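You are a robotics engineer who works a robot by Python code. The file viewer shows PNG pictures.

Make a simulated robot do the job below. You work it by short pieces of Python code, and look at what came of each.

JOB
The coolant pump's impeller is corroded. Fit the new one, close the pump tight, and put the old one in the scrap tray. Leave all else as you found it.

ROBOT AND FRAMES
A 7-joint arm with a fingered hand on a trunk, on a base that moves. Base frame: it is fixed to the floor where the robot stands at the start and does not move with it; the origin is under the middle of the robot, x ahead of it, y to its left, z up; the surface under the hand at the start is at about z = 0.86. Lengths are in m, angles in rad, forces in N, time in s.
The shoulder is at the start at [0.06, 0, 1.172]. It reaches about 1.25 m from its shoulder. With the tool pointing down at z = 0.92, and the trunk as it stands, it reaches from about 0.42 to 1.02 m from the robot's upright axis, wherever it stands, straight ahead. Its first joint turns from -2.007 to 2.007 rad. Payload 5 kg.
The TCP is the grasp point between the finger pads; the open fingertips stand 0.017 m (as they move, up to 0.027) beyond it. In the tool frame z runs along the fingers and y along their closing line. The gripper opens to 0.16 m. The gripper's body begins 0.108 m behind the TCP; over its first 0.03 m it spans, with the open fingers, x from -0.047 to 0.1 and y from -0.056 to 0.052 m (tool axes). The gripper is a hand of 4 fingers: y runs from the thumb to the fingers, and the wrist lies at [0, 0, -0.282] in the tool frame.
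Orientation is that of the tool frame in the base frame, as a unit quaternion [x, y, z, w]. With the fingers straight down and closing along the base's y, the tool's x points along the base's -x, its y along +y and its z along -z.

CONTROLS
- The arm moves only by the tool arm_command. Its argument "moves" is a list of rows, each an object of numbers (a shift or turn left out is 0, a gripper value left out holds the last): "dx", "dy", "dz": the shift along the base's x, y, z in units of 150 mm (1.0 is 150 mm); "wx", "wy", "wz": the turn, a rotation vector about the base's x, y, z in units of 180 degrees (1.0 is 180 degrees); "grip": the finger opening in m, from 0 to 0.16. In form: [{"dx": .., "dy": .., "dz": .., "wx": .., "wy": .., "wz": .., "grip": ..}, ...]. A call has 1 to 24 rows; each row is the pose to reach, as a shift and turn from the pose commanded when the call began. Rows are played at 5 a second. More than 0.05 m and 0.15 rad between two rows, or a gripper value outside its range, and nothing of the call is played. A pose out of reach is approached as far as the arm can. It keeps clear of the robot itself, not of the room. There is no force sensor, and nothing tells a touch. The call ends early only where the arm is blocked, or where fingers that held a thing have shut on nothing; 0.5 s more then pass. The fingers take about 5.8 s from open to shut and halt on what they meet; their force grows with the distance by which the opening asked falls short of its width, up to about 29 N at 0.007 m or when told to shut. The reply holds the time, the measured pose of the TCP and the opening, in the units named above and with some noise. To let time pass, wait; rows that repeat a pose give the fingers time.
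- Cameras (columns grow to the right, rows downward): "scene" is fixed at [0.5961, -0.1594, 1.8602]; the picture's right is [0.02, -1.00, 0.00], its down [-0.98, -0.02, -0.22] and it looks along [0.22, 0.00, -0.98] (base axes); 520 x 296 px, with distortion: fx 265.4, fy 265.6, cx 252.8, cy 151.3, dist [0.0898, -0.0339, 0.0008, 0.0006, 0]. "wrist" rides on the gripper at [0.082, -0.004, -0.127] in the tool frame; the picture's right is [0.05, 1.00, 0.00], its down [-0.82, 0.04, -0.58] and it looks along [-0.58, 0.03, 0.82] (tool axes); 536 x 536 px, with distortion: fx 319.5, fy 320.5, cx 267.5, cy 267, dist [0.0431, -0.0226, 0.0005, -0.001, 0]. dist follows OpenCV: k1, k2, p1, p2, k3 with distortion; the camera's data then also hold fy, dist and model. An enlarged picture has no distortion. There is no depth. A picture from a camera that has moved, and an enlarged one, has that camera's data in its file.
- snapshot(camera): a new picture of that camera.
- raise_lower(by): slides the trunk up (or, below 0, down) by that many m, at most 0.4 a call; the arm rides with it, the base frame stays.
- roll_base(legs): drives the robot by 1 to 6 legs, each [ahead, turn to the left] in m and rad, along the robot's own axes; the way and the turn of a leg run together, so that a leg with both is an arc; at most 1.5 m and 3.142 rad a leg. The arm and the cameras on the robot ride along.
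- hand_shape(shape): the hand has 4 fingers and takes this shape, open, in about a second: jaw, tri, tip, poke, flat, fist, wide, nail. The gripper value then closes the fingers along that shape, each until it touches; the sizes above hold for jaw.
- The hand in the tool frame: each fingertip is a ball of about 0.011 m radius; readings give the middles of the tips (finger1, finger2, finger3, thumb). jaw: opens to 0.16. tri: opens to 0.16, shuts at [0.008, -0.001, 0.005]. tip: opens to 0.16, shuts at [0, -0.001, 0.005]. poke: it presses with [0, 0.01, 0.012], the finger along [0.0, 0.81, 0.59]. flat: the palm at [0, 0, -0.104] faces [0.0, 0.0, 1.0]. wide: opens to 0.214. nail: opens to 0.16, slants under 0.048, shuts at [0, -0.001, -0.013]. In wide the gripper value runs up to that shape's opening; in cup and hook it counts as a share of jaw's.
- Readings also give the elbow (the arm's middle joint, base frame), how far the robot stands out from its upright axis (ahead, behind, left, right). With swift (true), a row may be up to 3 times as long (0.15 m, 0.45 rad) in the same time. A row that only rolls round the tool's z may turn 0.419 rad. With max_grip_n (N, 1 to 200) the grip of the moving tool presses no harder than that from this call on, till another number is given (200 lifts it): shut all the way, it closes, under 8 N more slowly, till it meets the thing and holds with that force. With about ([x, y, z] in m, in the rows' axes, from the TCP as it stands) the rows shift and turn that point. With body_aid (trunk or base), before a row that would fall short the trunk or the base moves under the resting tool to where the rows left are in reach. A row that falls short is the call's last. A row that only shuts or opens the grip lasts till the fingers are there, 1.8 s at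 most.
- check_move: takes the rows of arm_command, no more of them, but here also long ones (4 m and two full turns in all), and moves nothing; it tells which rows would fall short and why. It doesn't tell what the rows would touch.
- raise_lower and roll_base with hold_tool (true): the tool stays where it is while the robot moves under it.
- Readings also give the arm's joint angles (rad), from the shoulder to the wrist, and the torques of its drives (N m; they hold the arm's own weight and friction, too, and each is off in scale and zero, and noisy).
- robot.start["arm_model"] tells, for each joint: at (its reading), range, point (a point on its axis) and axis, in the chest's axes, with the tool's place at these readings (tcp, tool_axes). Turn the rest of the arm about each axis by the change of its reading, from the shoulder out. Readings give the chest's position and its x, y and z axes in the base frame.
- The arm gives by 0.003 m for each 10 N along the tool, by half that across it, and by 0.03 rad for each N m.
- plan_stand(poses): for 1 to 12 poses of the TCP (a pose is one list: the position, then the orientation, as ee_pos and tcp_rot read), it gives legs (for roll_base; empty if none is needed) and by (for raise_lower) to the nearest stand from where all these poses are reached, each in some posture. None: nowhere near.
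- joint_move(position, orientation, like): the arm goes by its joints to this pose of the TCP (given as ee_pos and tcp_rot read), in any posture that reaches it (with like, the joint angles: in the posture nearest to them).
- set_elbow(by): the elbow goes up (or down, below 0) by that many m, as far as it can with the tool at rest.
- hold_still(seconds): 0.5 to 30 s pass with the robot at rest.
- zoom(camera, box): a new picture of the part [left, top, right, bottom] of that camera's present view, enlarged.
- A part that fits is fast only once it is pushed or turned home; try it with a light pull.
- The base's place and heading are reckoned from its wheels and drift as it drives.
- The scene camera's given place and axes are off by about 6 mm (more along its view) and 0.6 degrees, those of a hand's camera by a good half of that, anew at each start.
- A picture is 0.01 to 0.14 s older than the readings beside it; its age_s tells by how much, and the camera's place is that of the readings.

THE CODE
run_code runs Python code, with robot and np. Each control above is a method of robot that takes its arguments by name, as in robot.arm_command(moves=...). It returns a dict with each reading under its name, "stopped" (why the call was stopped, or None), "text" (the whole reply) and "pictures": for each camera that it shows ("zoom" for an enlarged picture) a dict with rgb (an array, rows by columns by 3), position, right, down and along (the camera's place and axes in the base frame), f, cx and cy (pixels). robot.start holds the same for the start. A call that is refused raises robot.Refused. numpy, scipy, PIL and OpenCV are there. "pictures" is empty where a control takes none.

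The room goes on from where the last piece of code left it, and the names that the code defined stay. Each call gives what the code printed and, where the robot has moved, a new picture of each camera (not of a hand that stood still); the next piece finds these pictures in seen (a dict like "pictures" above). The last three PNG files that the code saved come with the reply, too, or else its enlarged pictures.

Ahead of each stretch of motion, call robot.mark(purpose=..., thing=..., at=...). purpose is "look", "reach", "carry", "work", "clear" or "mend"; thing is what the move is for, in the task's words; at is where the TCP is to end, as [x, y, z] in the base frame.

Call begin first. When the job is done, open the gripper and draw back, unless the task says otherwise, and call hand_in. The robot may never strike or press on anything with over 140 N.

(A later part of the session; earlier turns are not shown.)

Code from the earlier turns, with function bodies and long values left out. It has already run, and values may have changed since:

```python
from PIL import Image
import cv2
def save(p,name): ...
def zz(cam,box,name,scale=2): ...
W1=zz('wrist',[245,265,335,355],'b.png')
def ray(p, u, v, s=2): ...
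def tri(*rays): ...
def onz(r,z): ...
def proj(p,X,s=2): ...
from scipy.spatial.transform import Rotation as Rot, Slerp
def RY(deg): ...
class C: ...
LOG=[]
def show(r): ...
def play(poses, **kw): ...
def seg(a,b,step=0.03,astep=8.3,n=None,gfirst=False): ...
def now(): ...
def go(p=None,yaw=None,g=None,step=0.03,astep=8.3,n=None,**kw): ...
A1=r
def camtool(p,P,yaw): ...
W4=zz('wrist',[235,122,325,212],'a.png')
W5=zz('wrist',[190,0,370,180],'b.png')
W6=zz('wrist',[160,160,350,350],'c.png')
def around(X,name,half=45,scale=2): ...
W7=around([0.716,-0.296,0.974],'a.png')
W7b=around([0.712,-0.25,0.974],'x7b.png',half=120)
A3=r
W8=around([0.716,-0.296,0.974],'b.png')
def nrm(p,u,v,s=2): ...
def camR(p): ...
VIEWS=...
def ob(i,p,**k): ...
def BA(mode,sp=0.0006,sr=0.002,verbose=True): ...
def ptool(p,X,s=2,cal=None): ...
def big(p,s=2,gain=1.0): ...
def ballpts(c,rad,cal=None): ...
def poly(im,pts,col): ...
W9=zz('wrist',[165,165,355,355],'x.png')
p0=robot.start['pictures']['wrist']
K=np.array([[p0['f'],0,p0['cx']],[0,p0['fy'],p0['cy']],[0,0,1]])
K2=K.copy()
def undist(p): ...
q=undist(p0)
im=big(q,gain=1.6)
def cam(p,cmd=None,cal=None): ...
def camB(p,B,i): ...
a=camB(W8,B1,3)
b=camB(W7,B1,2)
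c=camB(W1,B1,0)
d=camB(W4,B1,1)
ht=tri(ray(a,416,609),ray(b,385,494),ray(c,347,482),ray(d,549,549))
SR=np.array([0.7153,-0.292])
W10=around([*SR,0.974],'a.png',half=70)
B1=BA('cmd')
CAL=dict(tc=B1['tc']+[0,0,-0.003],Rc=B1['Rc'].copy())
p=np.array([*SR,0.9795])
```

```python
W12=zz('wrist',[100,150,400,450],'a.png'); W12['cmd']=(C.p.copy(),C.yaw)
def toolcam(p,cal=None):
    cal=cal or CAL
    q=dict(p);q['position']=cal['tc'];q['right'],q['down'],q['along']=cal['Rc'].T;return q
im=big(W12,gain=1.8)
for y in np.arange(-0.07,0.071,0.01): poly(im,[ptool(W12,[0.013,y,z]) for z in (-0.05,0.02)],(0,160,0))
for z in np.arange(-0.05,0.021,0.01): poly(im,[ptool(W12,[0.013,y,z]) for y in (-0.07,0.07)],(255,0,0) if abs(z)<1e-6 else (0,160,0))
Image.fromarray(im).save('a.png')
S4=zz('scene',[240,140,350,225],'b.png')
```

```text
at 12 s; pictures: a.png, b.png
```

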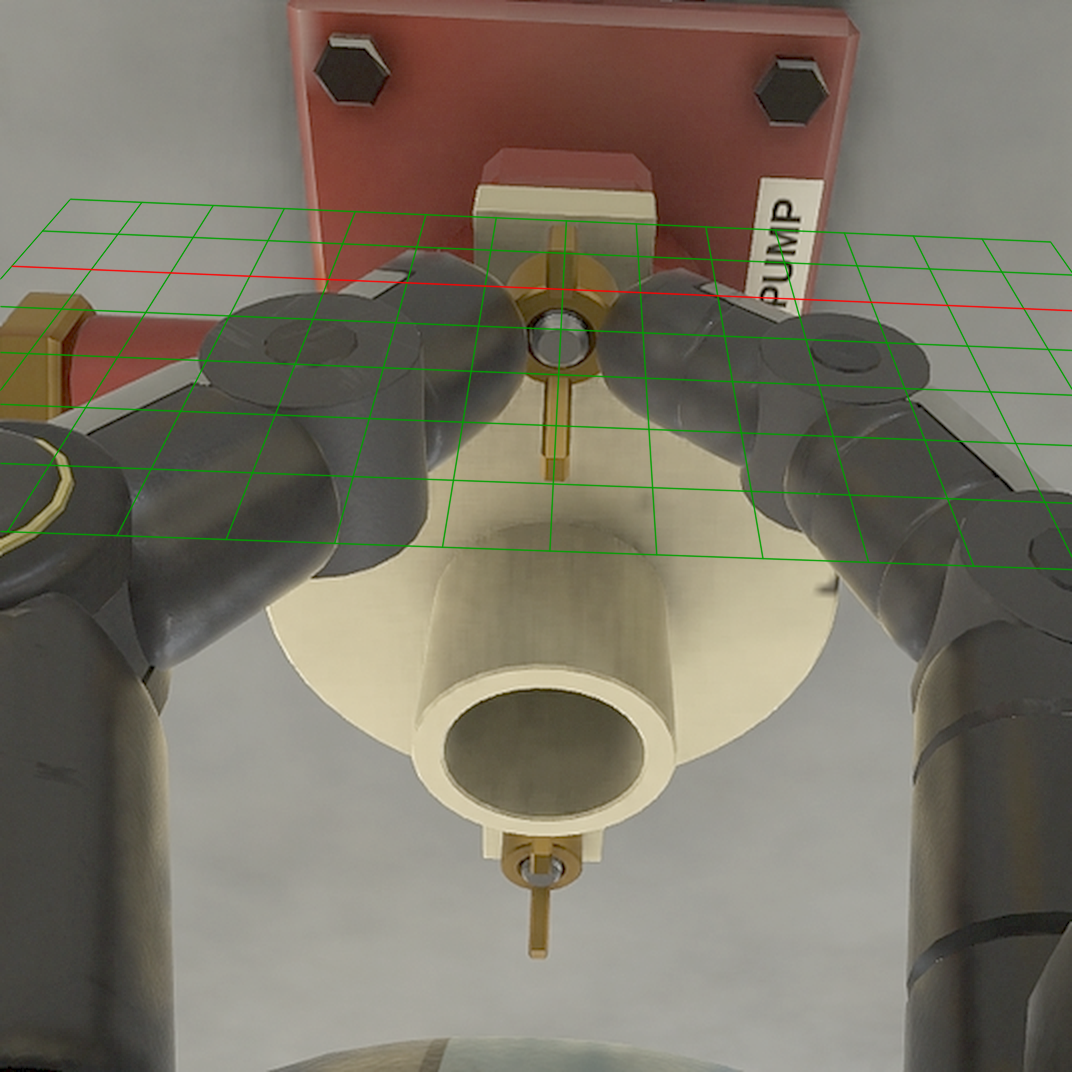

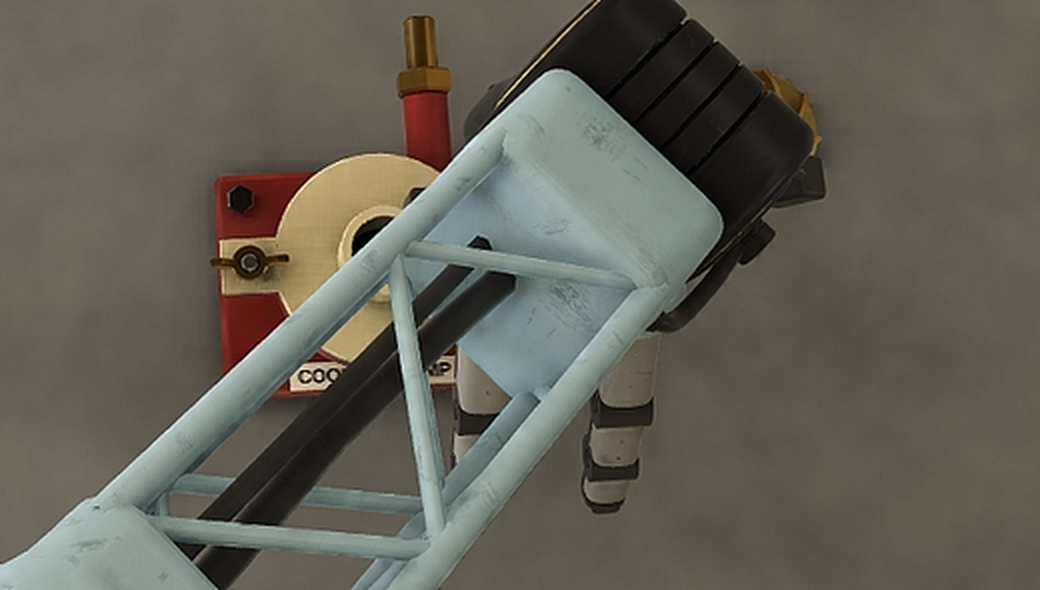

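```python
robot.mark(purpose='work',thing='right wing nut: unscrew',at=[*SR,0.9795])
r=go(yaw=C.yaw+50,astep=10)
W13=around([*SR,0.974],'a.png',half=70)
```

```text
t 13.3 stop None cmd [ 0.7153 -0.292   0.9795] -216.1 dpos mm [-1.1 -0.4  6.1] drot deg [-0.14 -0.07 -0.26] open 0.0103
  tips [[0.0309, 0.0964, 0.0044], [0.0004, 0.0091, 0.0025], [-0.03, 0.0949, 0.004], [0.0003, -0.0104, 0.0004]] 
  q [0.18, 0.691, -0.344, 1.625, 0.281, 0.873, 1.571] tau [-2.59, -46.17, -0.59, -8.31, 0.58, -0.45, -0.09]
at 13 s; pictures: scene, wrist, a.png
```

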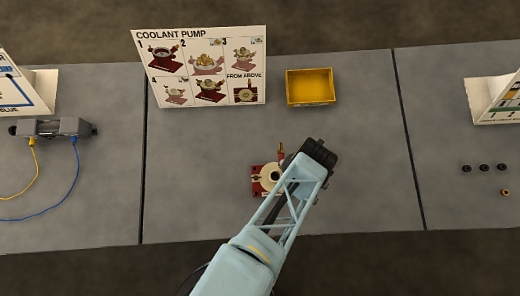

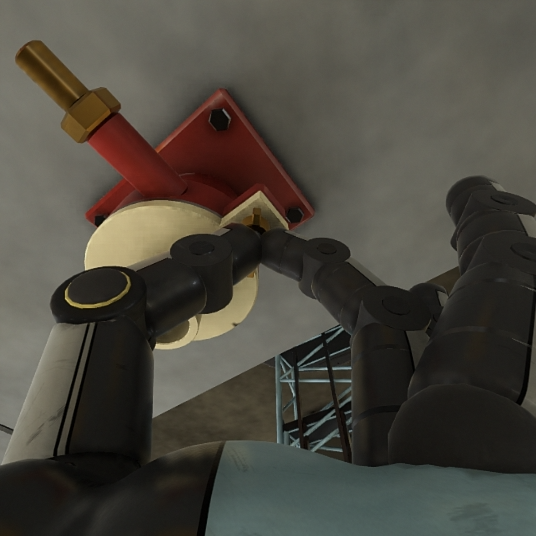

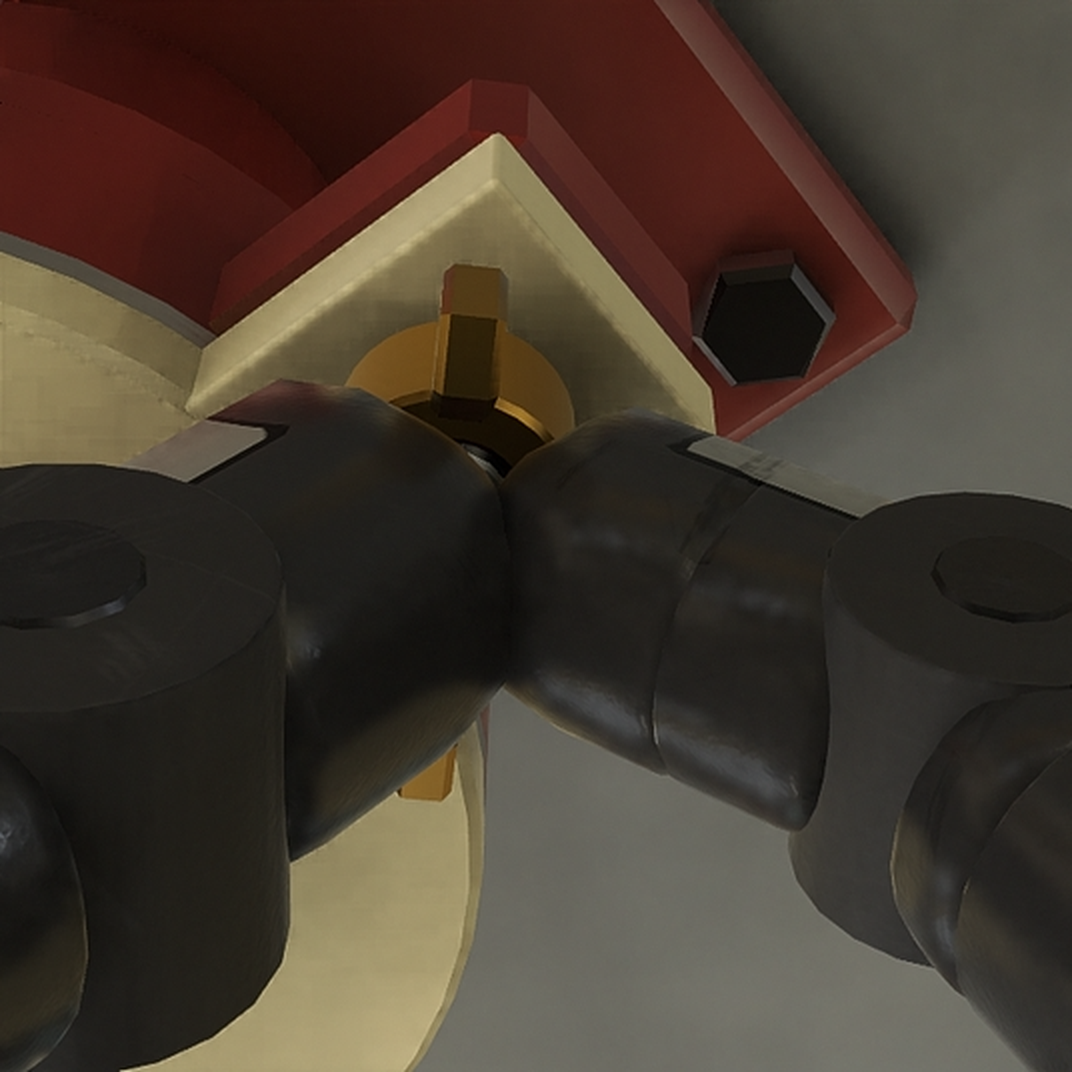

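```python
p=np.array([*SR,0.983])
r=play(seg(now(),(p,C.yaw+8,0.0),n=1)+seg((p,C.yaw+8,0.0),(p,-86.1,0.0),astep=16),max_grip_n=10)
W14=around([*SR,0.974],'a.png',half=70)
```

```text
t 15.4 stop None cmd [ 0.7153 -0.292   0.983 ] -86.1 dpos mm [ 2.1 -0.9  5.2] drot deg [-0.32 -0.17  0.07] open 0.0094
  tips [[0.0298, 0.095, 0.0049], [0.0, 0.0096, 0.0038], [-0.0299, 0.0954, 0.0047], [-0.0001, -0.0103, 0.0012]] 
  q [0.565, 0.672, 0.211, 1.623, -0.18, 0.86, -0.349] tau [1.14, -49.92, 2.93, -6.37, 0.43, 1.55, -0.08]
at 15 s; pictures: scene, wrist, a.png
```

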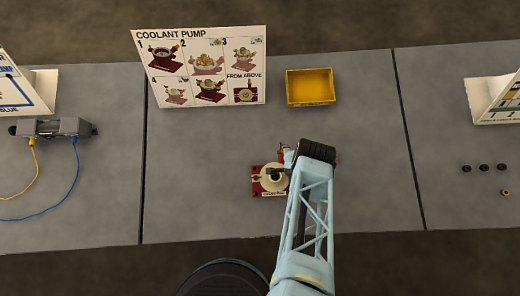

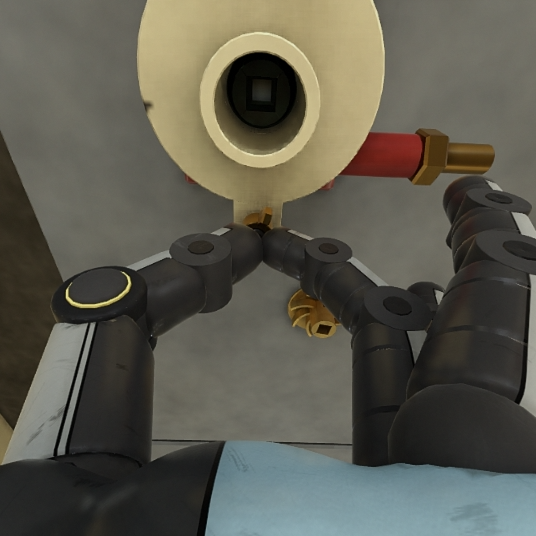

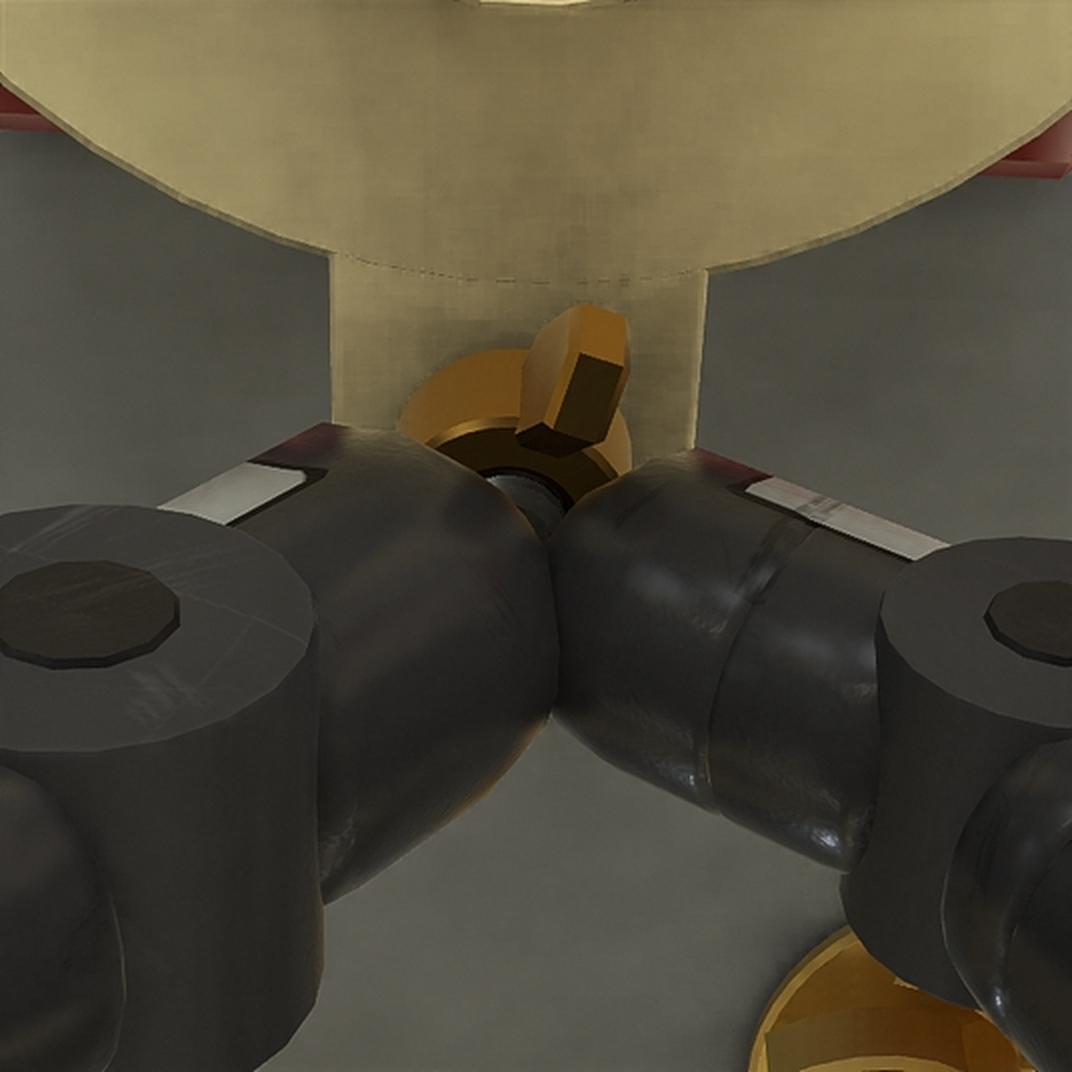

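```python
p=np.array([*SR,1.003])
r=play(seg(now(),(p,-90,0.03),n=2,gfirst=True)+seg((p,-90,0.03),(p,-190,0.03),astep=23))
W15=around([*SR,0.972],'a.png',half=45)
r=go(yaw=-284,astep=23.5)
W16=around([*SR,0.972],'b.png',half=45)
```

```text
t 17.2 stop None cmd [ 0.7153 -0.292   1.003 ] -190.0 dpos mm [-0.2  1.4  1.7] drot deg [ 0.09 -0.24 -0.33] open 0.0287
  tips [[0.0299, 0.1253, -0.0149], [0.0007, 0.0255, 0.0062], [-0.0297, 0.1247, -0.0147], [-0.0005, -0.0271, 0.0039]] 
  q [0.253, 0.654, -0.236, 1.616, 0.187, 0.89, 1.189] tau [0.66, -57.09, -3.6, -12.44, -0.02, 0.07, -0.22]
t 18.5 stop None cmd [ 0.7153 -0.292   1.003 ] -284.0 dpos mm [-0.4  1.7  2.1] drot deg [ 0.14 -0.18 -0.22] open 0.0287
  tips [[0.0299, 0.1253, -0.0149], [0.0007, 0.0255, 0.0062], [-0.0297, 0.1247, -0.0147], [-0.0005, -0.0271, 0.0039]] 
  q [-0.002, 0.728, -0.618, 1.618, 0.496, 0.955, 2.604] tau [0.73, -54.96, -8.59, -11.72, 0.03, 0.06, -0.07]
at 18 s; pictures: scene, wrist, a.png, b.png
```

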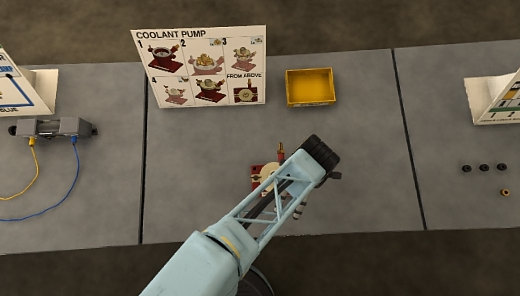

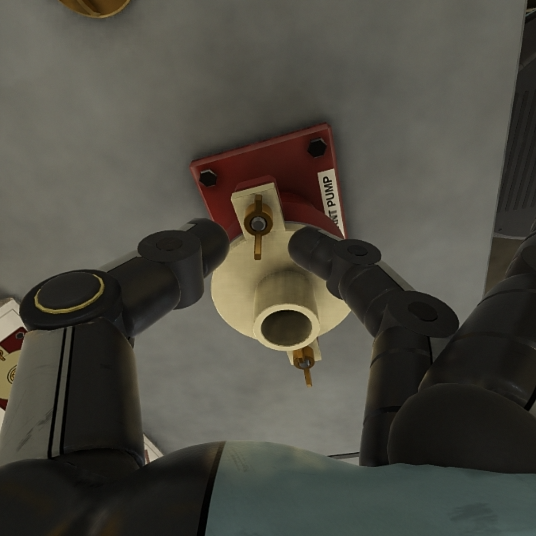

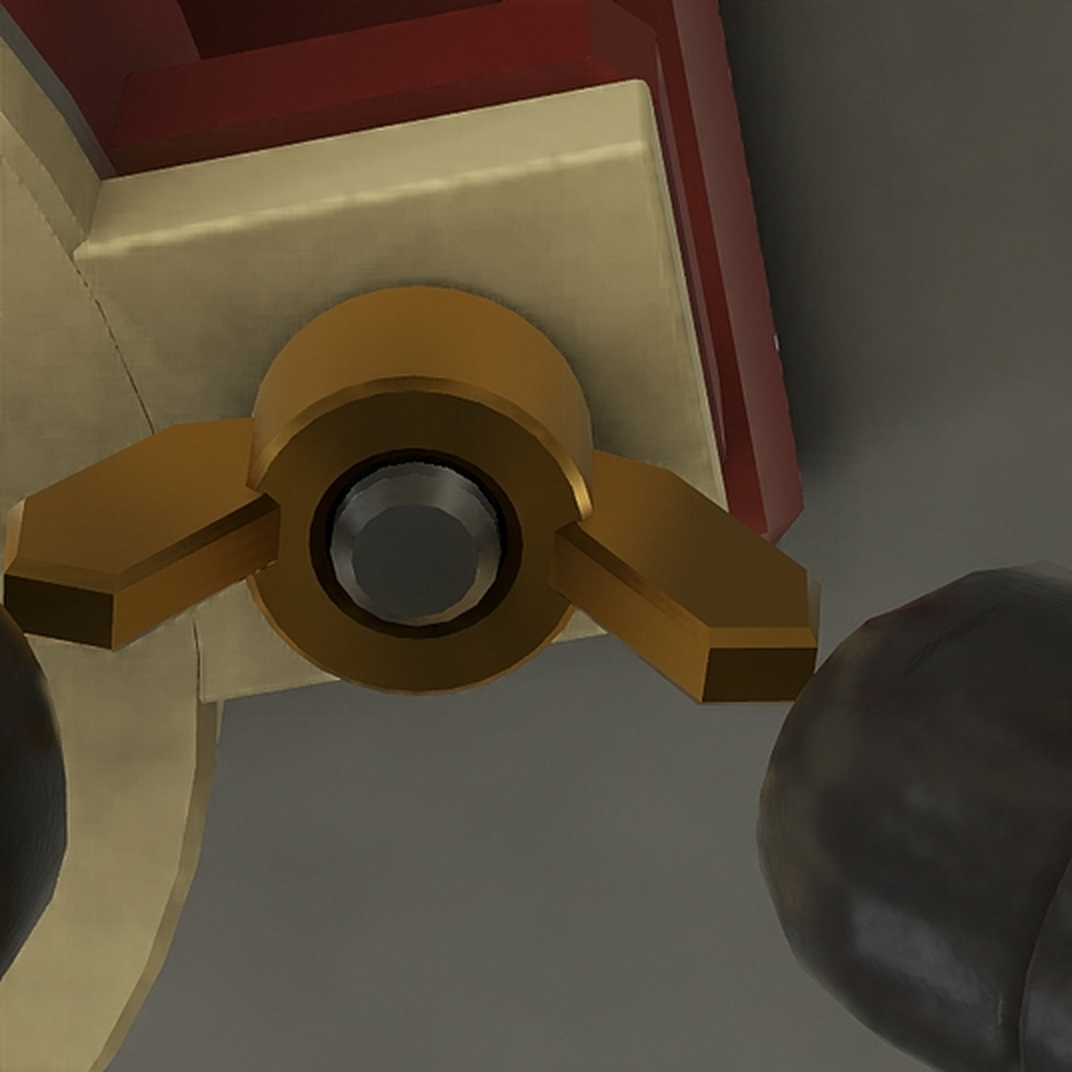

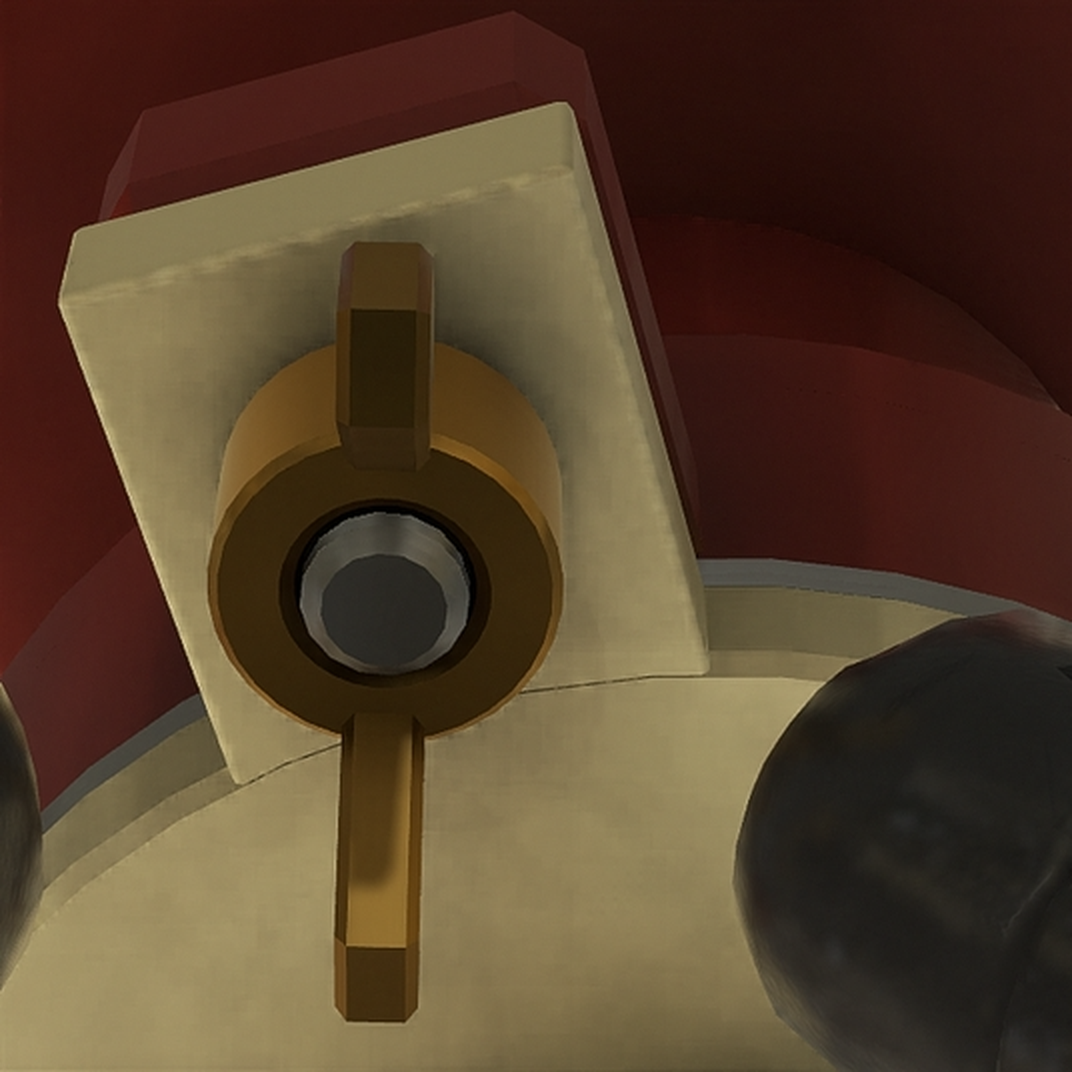

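```python
VIEWS.append(dict(p=W15,cmd=W15['cmd']));VIEWS.append(dict(p=W16,cmd=W16['cmd']))
ob(5,W15,sR=(413,559),eRf=(653,150),a1=(60,611),a2=(760,675))
ob(6,W16,sR=(384,609),eRf=(59,304),eRn=(579,173),a1=(377,984),a2=(385,368))
tc0=np.array([0.0815,-0.004,-0.1305])
B1=BA('cmd'); CAL=dict(tc=B1['tc'].copy(),Rc=B1['Rc'].copy())
d=B1['pts']['a1']-B1['pts']['a2'];print(np.degrees(np.arctan2(d[1],d[0])))
r=go([*SR,0.9785],g=0.03,step=0.0125)
r=go(g=0.0,max_grip_n=5)
W17=around([*SR,0.974],'a.png',half=70)
```

```text
cmd cost 24.52392337494239 dt [4.268  5.0065 0.101 ] +- [0.7211 0.5448 3.9994] dr [-0.0651 -0.2691  0.2048] +- [0.079  0.1388 0.2342]
  v 0 [-0.21 -0.28 -0.34] [-0.06  0.04  0.04]
  v 1 [ 0.3  -0.11  0.24] [-0.01 -0.07 -0.08]
  v 2 [ 0.09  0.04 -0.39] [-0.04  0.02 -0.04]
  v 3 [0.16 0.47 0.05] [ 0.06  0.03 -0.05]
  v 4 [-0.57  0.13  0.35] [ 0.03  0.05 -0.02]
  v 5 [ 0.2   0.11 -0.07] [ 0.06 -0.01  0.07]
  v 6 [ 0.02 -0.36  0.17] [-0.06 -0.05  0.05]
   a1 [ 0.719  -0.2765  0.9813] [0.3 0.4 4.2]
   a2 [ 0.7119 -0.3077  0.9814] [0.3 0.3 4.2]
   bfr [ 0.7613 -0.2911  0.875 ] [0.5 0.5 4.6]
   bnr [ 0.6698 -0.2976  0.8747] [0.5 0.4 4.6]
   eLf [ 0.7185 -0.1506  0.9609] [0.7 0.9 4.2]
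   eLn [ 0.6929 -0.1517  0.9603] [0.7 0.9 4.2]
   eRf [ 0.7292 -0.305   0.9608] [0.3 0.3 4.2]
   eRn [ 0.7034 -0.3067  0.9605] [0.3 0.3 4.2]
   sL [ 0.7069 -0.1644  0.9734] [0.6 0.7 4.2]
   sR [ 0.7154 -0.292   0.9734] [0.3 0.3 4.2]
   wLi [ 0.7078 -0.1807  0.9811] [0.6 0.7 4.2]
   wRi [ 0.7143 -0.2762  0.981 ] [0.3 0.3 4.2]
   wRo [ 0.7164 -0.308   0.981 ] [0.3 0.3 4.2]
77.11471522356261
t 19.2 stop None cmd [ 0.7153 -0.292   0.9785] -284.0 dpos mm [1.5 1.1 1.3] drot deg [ 0.07 -0.09  0.03] open 0.0287
  tips [[0.0299, 0.1253, -0.0149], [0.0007, 0.0255, 0.0062], [-0.0297, 0.1247, -0.0147], [-0.0005, -0.0271, 0.0039]] 
  q [0.007, 0.756, -0.6, 1.627, 0.511, 0.922, 2.587] tau [0.12, -57.91, -9.81, -10.78, 0.1, 0.06, -0.11]
t 20.7 stop None cmd [ 0.7153 -0.292   0.9785] -284.0 dpos mm [1.5 0.8 1.8] drot deg [ 0.07 -0.09  0.19] open 0.013
  tips [[0.0294, 0.1154, -0.0071], [0.0002, 0.018, 0.0054], [-0.0302, 0.1147, -0.0073], [0.0007, -0.0195, 0.0045]] 
  q [0.007, 0.756, -0.6, 1.625, 0.511, 0.922, 2.587] tau [0.63, -56.28, -10.33, -10.64, 0.0, 0.24, -0.11]
at 21 s; pictures: scene, wrist, a.png
```

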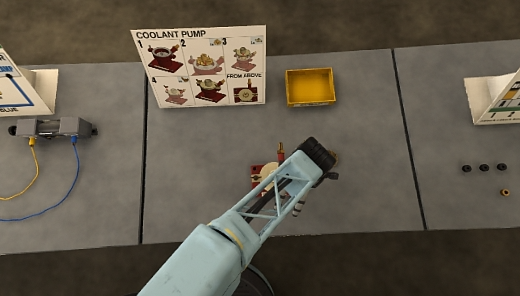

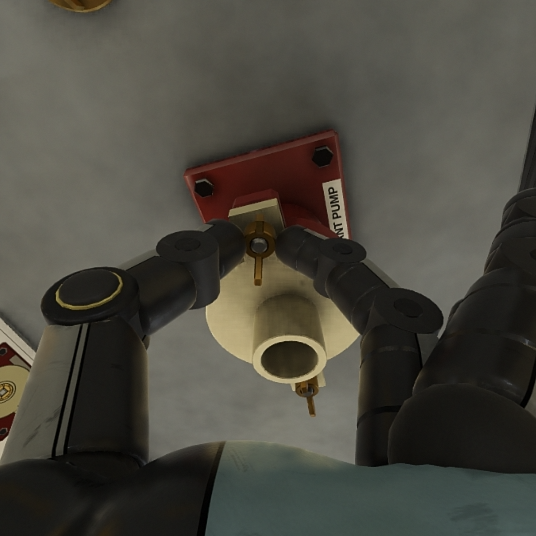

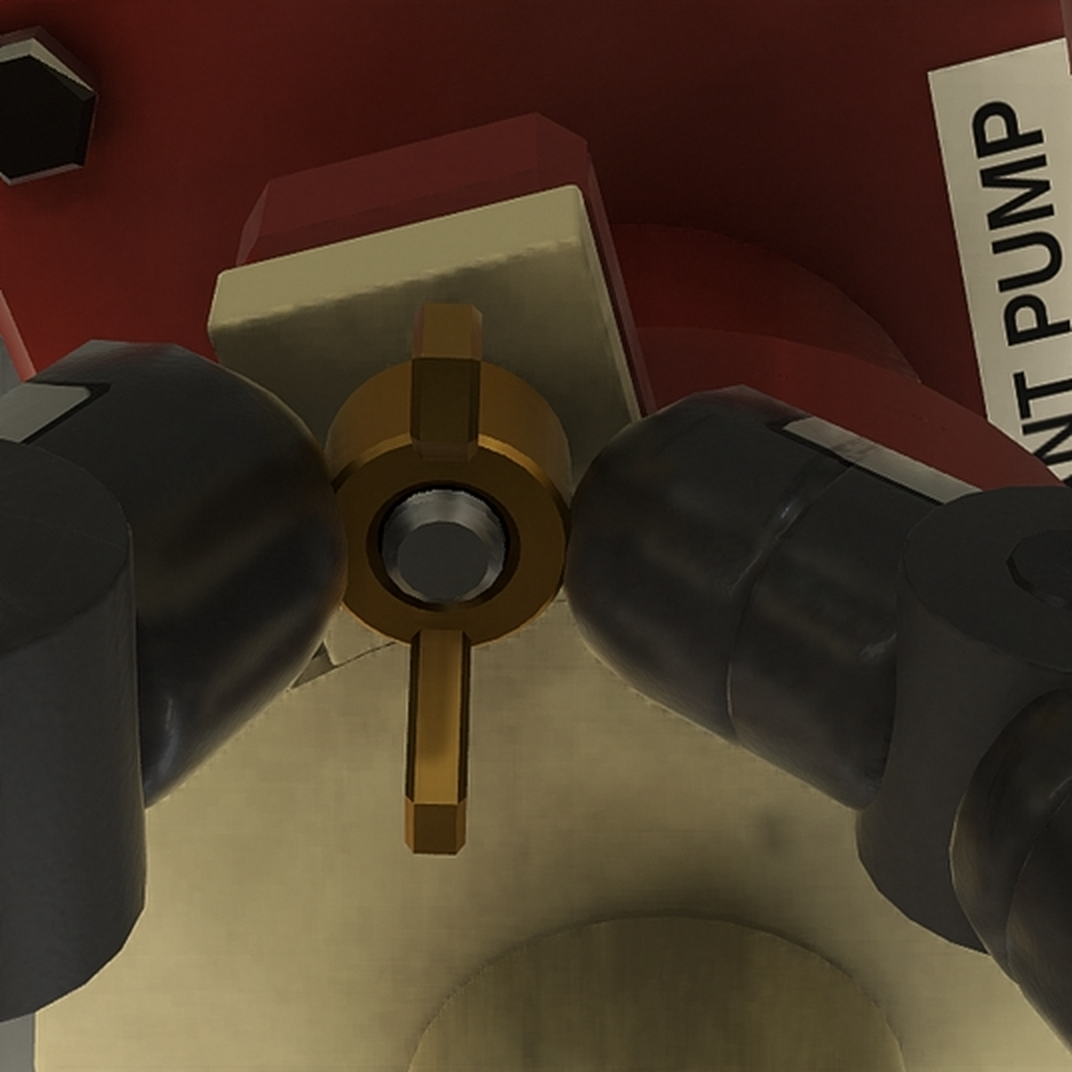

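```python
def onx(r,x):
    o,d=r;return o+d*(x-o[0])/d[0]
t=toolcam(W12)
for w in (0.013,0.014,0.015,0.016): print(w,onx(ray(t,421,352),w),onx(ray(t,428,508),-w),onx(ray(t,199,355),w),'| finger',onx(ray(t,761,355),w-.003),onx(ray(t,743,480),-w+.003),onx(ray(t,930,365),w-.003))
a=cam(W12);b=camB(W5,B1,1);c=camB(W7b,B1,2)
sp=tri(ray(a,544,752),ray(b,552,408),ray(c,316,566));print(sp)
z=sp[0][2];print(np.linalg.norm(onz(ray(a,412,752),z)-onz(ray(a,676,752),z)),np.linalg.norm(onz(ray(b,337,400),z)-onz(ray(b,768,400),z)))
print(np.linalg.norm(onz(ray(b,74,320),.9605)-onz(ray(b,1011,290),.9605)))
print('cover thick',tri(ray(cam(W15),646,80),ray(cam(W16),75,231))[0],tri(ray(cam(W15),653,150),ray(cam(W16),59,304))[0])
```

```text
0.013 [ 0.013  -0.0161 -0.0163] [-0.013  -0.0166 -0.0136] [ 0.013  -0.0411 -0.0189] | finger [ 0.01    0.025  -0.0091] [-0.01    0.0252 -0.0089] [ 0.01    0.0461 -0.0098]
0.014 [ 0.014  -0.0159 -0.0179] [-0.014  -0.0168 -0.0124] [ 0.014  -0.0406 -0.0204] | finger [ 0.011   0.0247 -0.0107] [-0.011   0.0255 -0.0077] [ 0.011   0.0455 -0.0114]
0.015 [ 0.015  -0.0157 -0.0194] [-0.015  -0.017  -0.0113] [ 0.015  -0.04   -0.0219] | finger [ 0.012   0.0244 -0.0123] [-0.012   0.0257 -0.0064] [ 0.012   0.0449 -0.013 ]
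0.016 [ 0.016  -0.0154 -0.021 ] [-0.016  -0.0171 -0.0101] [ 0.016  -0.0394 -0.0235] | finger [ 0.013   0.0241 -0.0139] [-0.013   0.026  -0.0051] [ 0.013   0.0443 -0.0146]
(array([ 0.7111, -0.2278,  0.9915]), [0.00013390942348043055, 0.0001306188443819544, 0.00015901909214720354])
0.0420355740780965 0.04214466600895879
0.10202359289577514
cover thick [ 0.7291 -0.3051  0.9526] [ 0.7291 -0.3052  0.9615]
at 21 s; pictures: none, as the robot has not moved
```

```python
p=np.array([SR[0],SR[1]-0.0005,0.9792])
r=play([(p,C.yaw+8,0.0)]+seg((p,C.yaw+8,0.0),(p,-84,0.0),astep=16))
W18=around([*SR,0.974],'a.png',half=70)
r=go([*SR,0.9832],n=2)
W19=around([*SR,0.974],'b.png',half=70)
```

```text
t 23.7 stop None cmd [ 0.7153 -0.2925  0.9792] -84.0 dpos mm [-0.9  5.1  4.4] drot deg [ 0.33 -0.14  0.49] open 0.0089
  tips [[0.0297, 0.1006, 0.0019], [0.0001, 0.0165, 0.006], [-0.0302, 0.1001, 0.002], [0.0001, -0.0156, 0.004]] 
  q [0.593, 0.679, 0.251, 1.627, -0.199, 0.862, -0.379] tau [6.99, -51.12, -2.74, -13.65, -1.38, -1.48, -0.32]
t 24.3 stop None cmd [ 0.7153 -0.292   0.9832] -84.0 dpos mm [0.1 5.  2.2] drot deg [ 0.33 -0.14  0.32] open 0.0085
  tips [[0.0297, 0.1006, 0.0019], [0.0001, 0.0165, 0.006], [-0.0302, 0.1001, 0.002], [0.0001, -0.0156, 0.004]] 
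  q [0.595, 0.677, 0.251, 1.627, -0.197, 0.864, -0.379] tau [5.44, -56.55, -1.64, -14.06, -1.03, -0.87, -0.29]
at 24 s; pictures: scene, wrist, a.png, b.png
```

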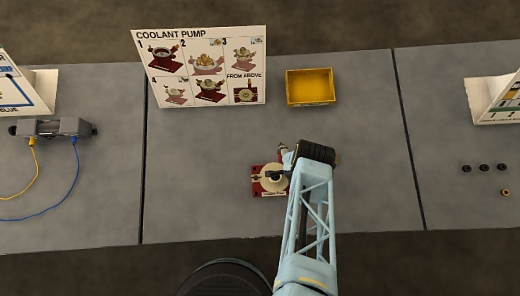

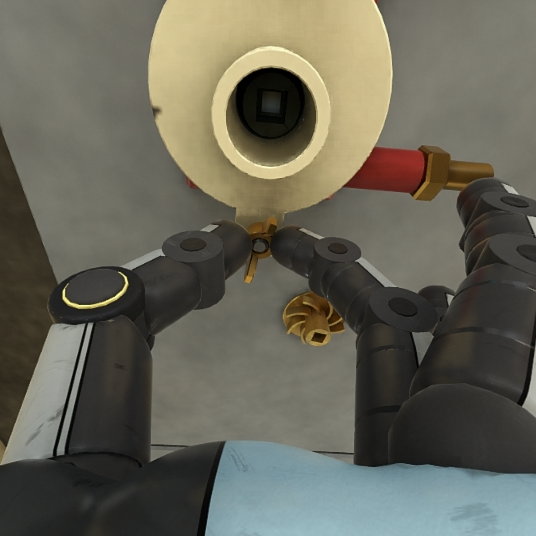

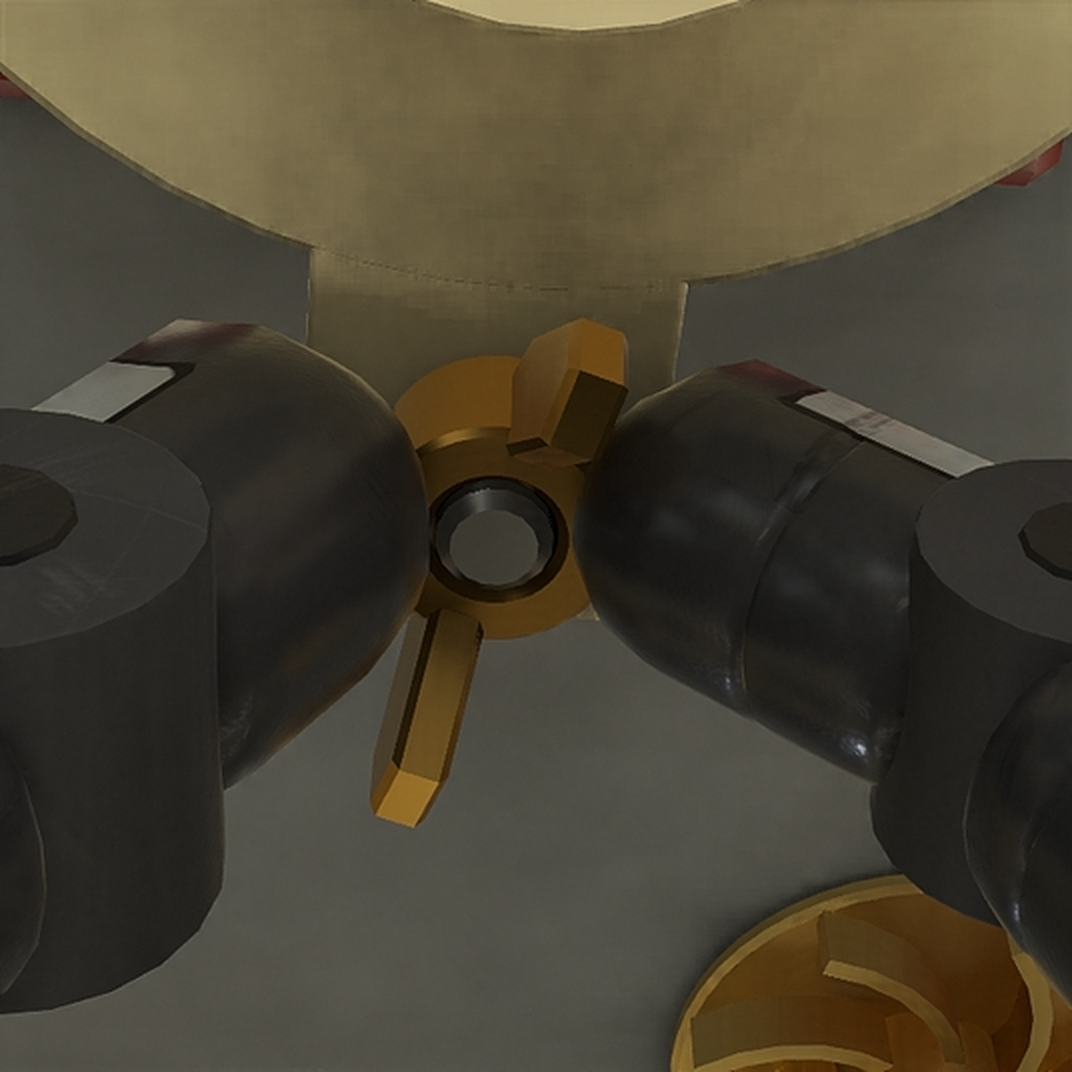

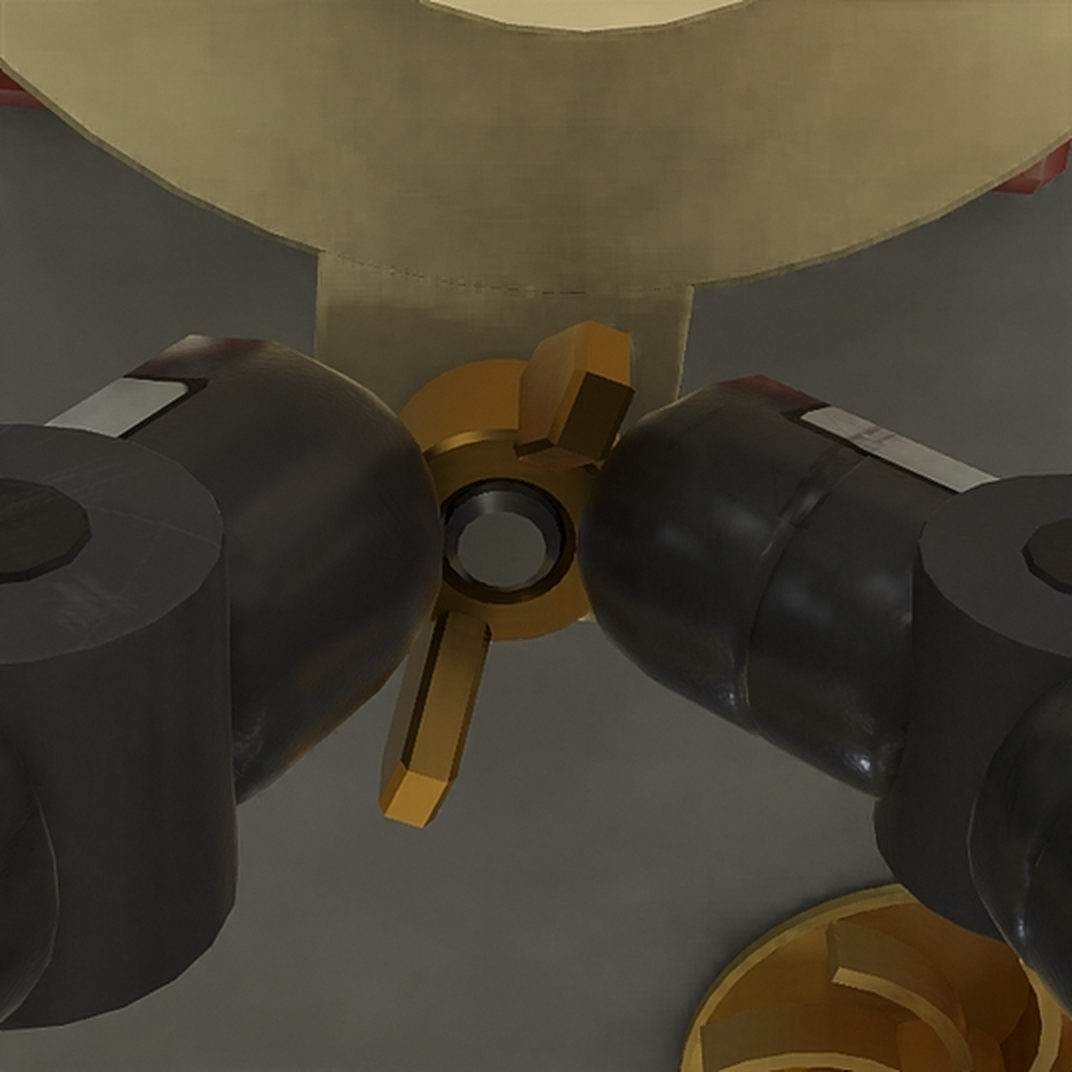

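```python
r=go([SR[0],SR[1]+0.002,0.990],n=2)
W19=around([*SR,0.974],'b.png',half=70)
```

```text
t 25.0 stop None cmd [ 0.7153 -0.29    0.99  ] -84.0 dpos mm [ 0.4 -1.6  1.4] drot deg [ 0.26 -0.23  0.08] open 0.0057
  tips [[0.0297, 0.1006, 0.0019], [0.0002, 0.0122, 0.0046], [-0.0302, 0.1001, 0.002], [0.0006, -0.0113, 0.0032]] 
  q [0.595, 0.668, 0.251, 1.627, -0.195, 0.867, -0.377] tau [-0.27, -56.51, 2.25, -11.55, 0.06, 0.44, -0.19]
at 25 s; pictures: scene, wrist, b.png
```

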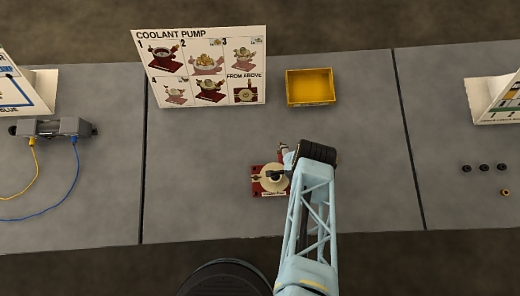

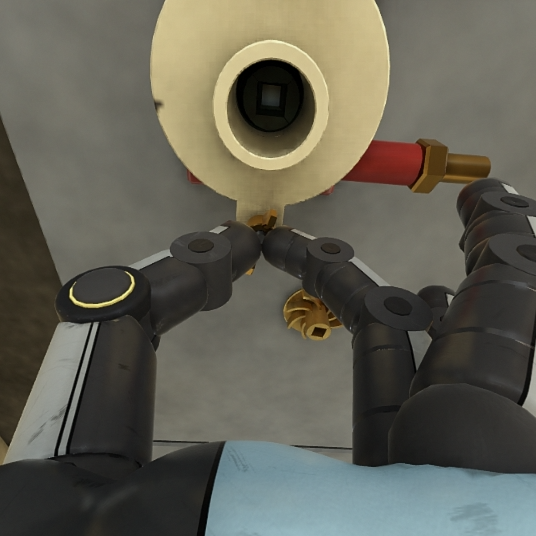

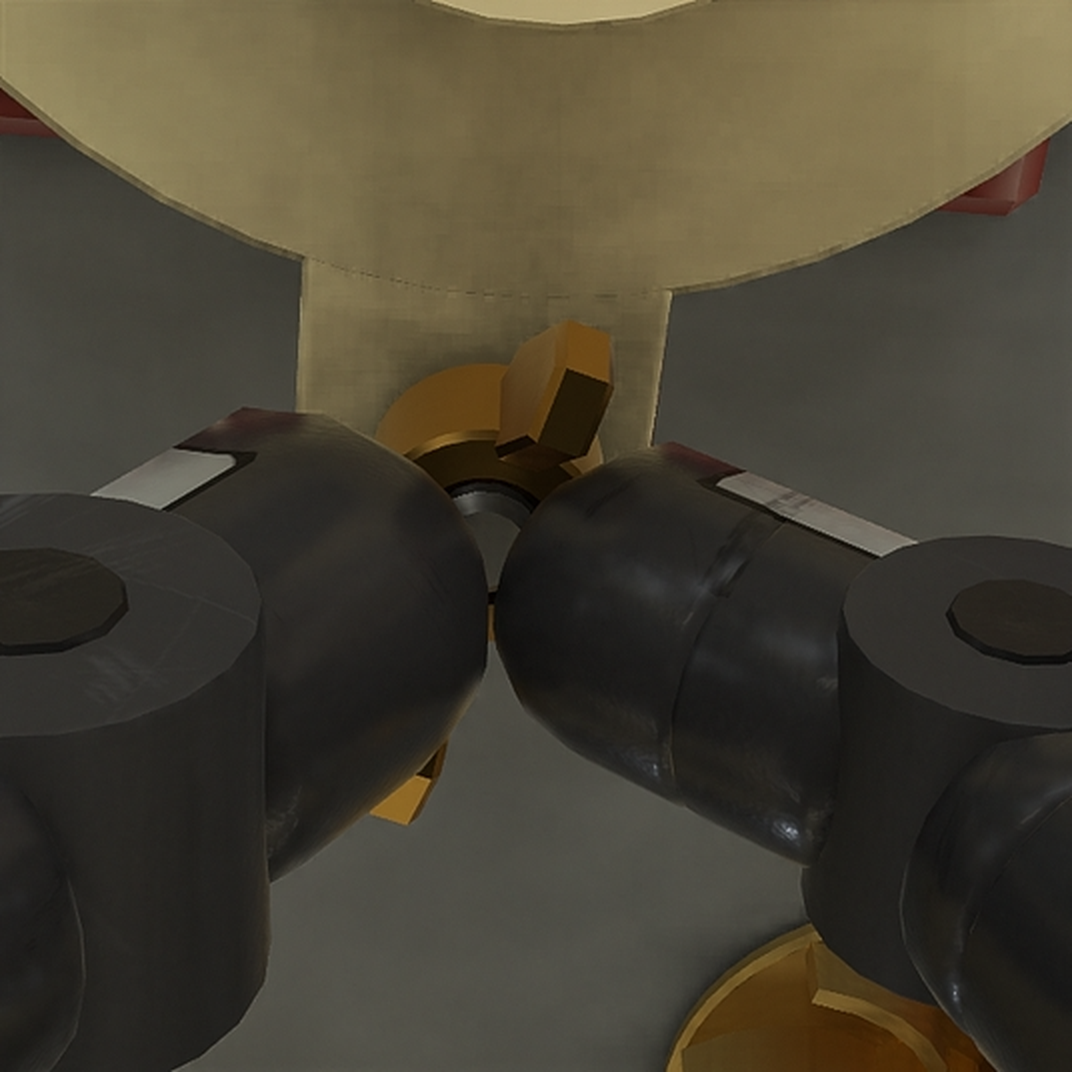

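```python
AM=robot.start['arm_model']
def fk(r):
    q=np.array(r['joint angles']);T=np.eye(4);axs=[];pts=[]
    for i in range(7):
        a=np.array(AM['axis'][i]);a/=np.linalg.norm(a);p=np.array(AM['point'][i])
        axs.append(T[:3,:3]@a);pts.append(T[:3,:3]@p+T[:3,3])
        Rm=Rot.from_rotvec(a*(q[i]-AM['at'][i])).as_matrix();M=np.eye(4);M[:3,:3]=Rm;M[:3,3]=p-Rm@p;T=T@M
    Rch=np.array(r['chest axes']).T
    P=T[:3,:3]@np.array(AM['tcp'])+T[:3,3]
    J=np.array([np.concatenate([np.cross(a,P-p),a]) for a,p in zip(axs,pts)]).T
    return Rch@P+np.array(r['chest position']),Rch@T[:3,:3]@np.array(AM['tool_axes']).T,J
for P,y,g,r in LOG:
    f=fk(r);print(y,np.round((np.array(r['ee_pos'])-P)*1000,1),np.round((f[0]-P)*1000,1),np.round(np.degrees((Rot.from_matrix(f[1])*RY(y).inv()).as_rotvec()),2),r['robot x, y, heading'],r['chest position'])
a=camB(W16,B1,6)
E1=onz(ray(a,238,785),.9607);E2=onz(ray(a,708,673),.9607);print(E1,E2)
a=camB(W4,B1,1);print(onz(ray(a,747,262),.9607),onz(ray(a,339,272),.9607))
a=cam(W19);print(E1-onz(ray(a,671,292),.9607),E2-onz(ray(a,303,259),.9607))
a=cam(W18);print(E1-onz(ray(a,688,283),.9607),E2-onz(ray(a,310,248),.9607))
a=cam(W14);print(E1-onz(ray(a,709,270),.9607),E2-onz(ray(a,330,253),.9607))
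```

```text
-90.0 [1.7 1.8 1.6] [-0.   1.2 -0. ] [ 0.14 -0.12 -0.08] [0.0004, 0.0019, -0.002] [-0.0015, 0.0004, 1.1701]
-178.0 [1.  1.1 0.5] [-0.7  1.1 -0.4] [-0.18 -0.03 -0.06] [0.0004, 0.0019, -0.002] [-0.0013, 0.0007, 1.1697]
-266.3 [1.  1.6 1.5] [-1.5  1.7 -0. ] [ 0.28  0.14 -0.03] [0.0004, 0.0019, -0.002] [-0.0013, 0.0004, 1.1697]
-266.1 [0.5 1.6 2.7] [-1.8  1.3 -0.1] [ 0.25  0.17 -0.12] [0.0004, 0.0019, -0.002] [-0.0011, 0.0005, 1.1697]
-266.1 [0.4 2.3 1.1] [-0.9  1.5  0.5] [0.13 0.11 0.11] [0.0004, 0.0019, -0.002] [-0.0012, 0.0005, 1.1697]
-216.10000000000002 [-1.1 -0.4  6.1] [-2.3 -1.4  7.2] [-0.18 -0.07 -0.15] [0.0004, 0.0019, -0.002] [-0.0019, -0.0001, 1.1725]
-86.1 [ 2.1 -0.9  5.2] [ 1.5 -0.5  4.4] [-0.39 -0.16 -0.01] [0.0005, 0.0019, -0.002] [0.0, -0.0003, 1.1714]
-190.0 [-0.2  1.4  1.7] [0.9 0.3 1.6] [ 0.04 -0.24 -0.19] [0.0004, 0.0019, -0.002] [-0.0001, -0.0004, 1.1714]
-284.0 [-0.4  1.7  2.1] [-0.8  2.1  0.8] [ 0.11 -0.19 -0.35] [0.0004, 0.0019, -0.002] [-0.0009, 0.001, 1.1708]
-284.0 [1.5 1.1 1.3] [-0.1  3.9 -0.1] [0.17 0.04 0.16] [0.0004, 0.0019, -0.002] [-0.0005, 0.001, 1.1708]
-284.0 [1.5 0.8 1.8] [0.9 3.6 0.6] [ 0.12 -0.06  0.2 ] [0.0004, 0.0019, -0.002] [-0.0006, 0.001, 1.1707]
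-84.0 [-0.9  5.1  4.4] [-1.   5.4  4.8] [ 0.31 -0.1   0.51] [0.0003, 0.0019, -0.002] [-0.0013, 0.0015, 1.1709]
-84.0 [0.1 5.  2.2] [-1.3  3.9  1.7] [ 0.36 -0.09  0.32] [0.0004, 0.0019, -0.002] [-0.0008, 0.0014, 1.1707]
-84.0 [ 0.4 -1.6  1.4] [-0.3  1.   0.9] [ 0.23 -0.35  0.12] [0.0005, 0.0019, -0.002] [-0.0004, 0.0009, 1.1707]
[ 0.727  -0.2769  0.9607] [ 0.7016 -0.2788  0.9607]
[ 0.7273 -0.2768  0.9607] [ 0.7015 -0.2786  0.9607]
[-0.0006 -0.0011  0.    ] [-0.0001 -0.0015  0.    ]
[-0.0002  0.0013  0.    ] [-0.0004  0.0008  0.    ]
[ 0.0009 -0.0033  0.    ] [ 0.0008 -0.0034  0.    ]
at 25 s; pictures: none, as the robot has not moved
```

```python
def U(deg): return np.array([np.cos(np.radians(deg)),np.sin(np.radians(deg))])
def tipat(S,az,rad,z,yaw,tip): 
    return np.array([*(S+rad*U(az)),z])-RY(yaw).apply(tip)
tip=np.array([0,0.0355,0.006])
p=tipat(SR,4,0.0195,0.9785,-86,tip)
mid=p.copy();mid[2]=0.989
r=play(seg(now(),(mid,-86,0.05),n=7,gfirst=True)+[(p,-86,0.05)])
W20=around([*SR,0.974],'a.png',half=70)
```

```text
t 26.9 stop None cmd [ 0.6993 -0.2931  0.9845] -86.0 dpos mm [-0.6 -0.7  2.4] drot deg [0.16 0.01 0.05] open 0.05
  tips [[0.0292, 0.1246, -0.0153], [0.0, 0.0357, 0.0065], [-0.0303, 0.1249, -0.0153], [-0.0003, -0.0365, 0.0036]] 
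  q [0.602, 0.653, 0.239, 1.667, -0.188, 0.846, -0.356] tau [-1.11, -57.28, 3.96, -12.37, 0.22, -0.06, -0.21]
at 27 s; pictures: scene, wrist, a.png
```

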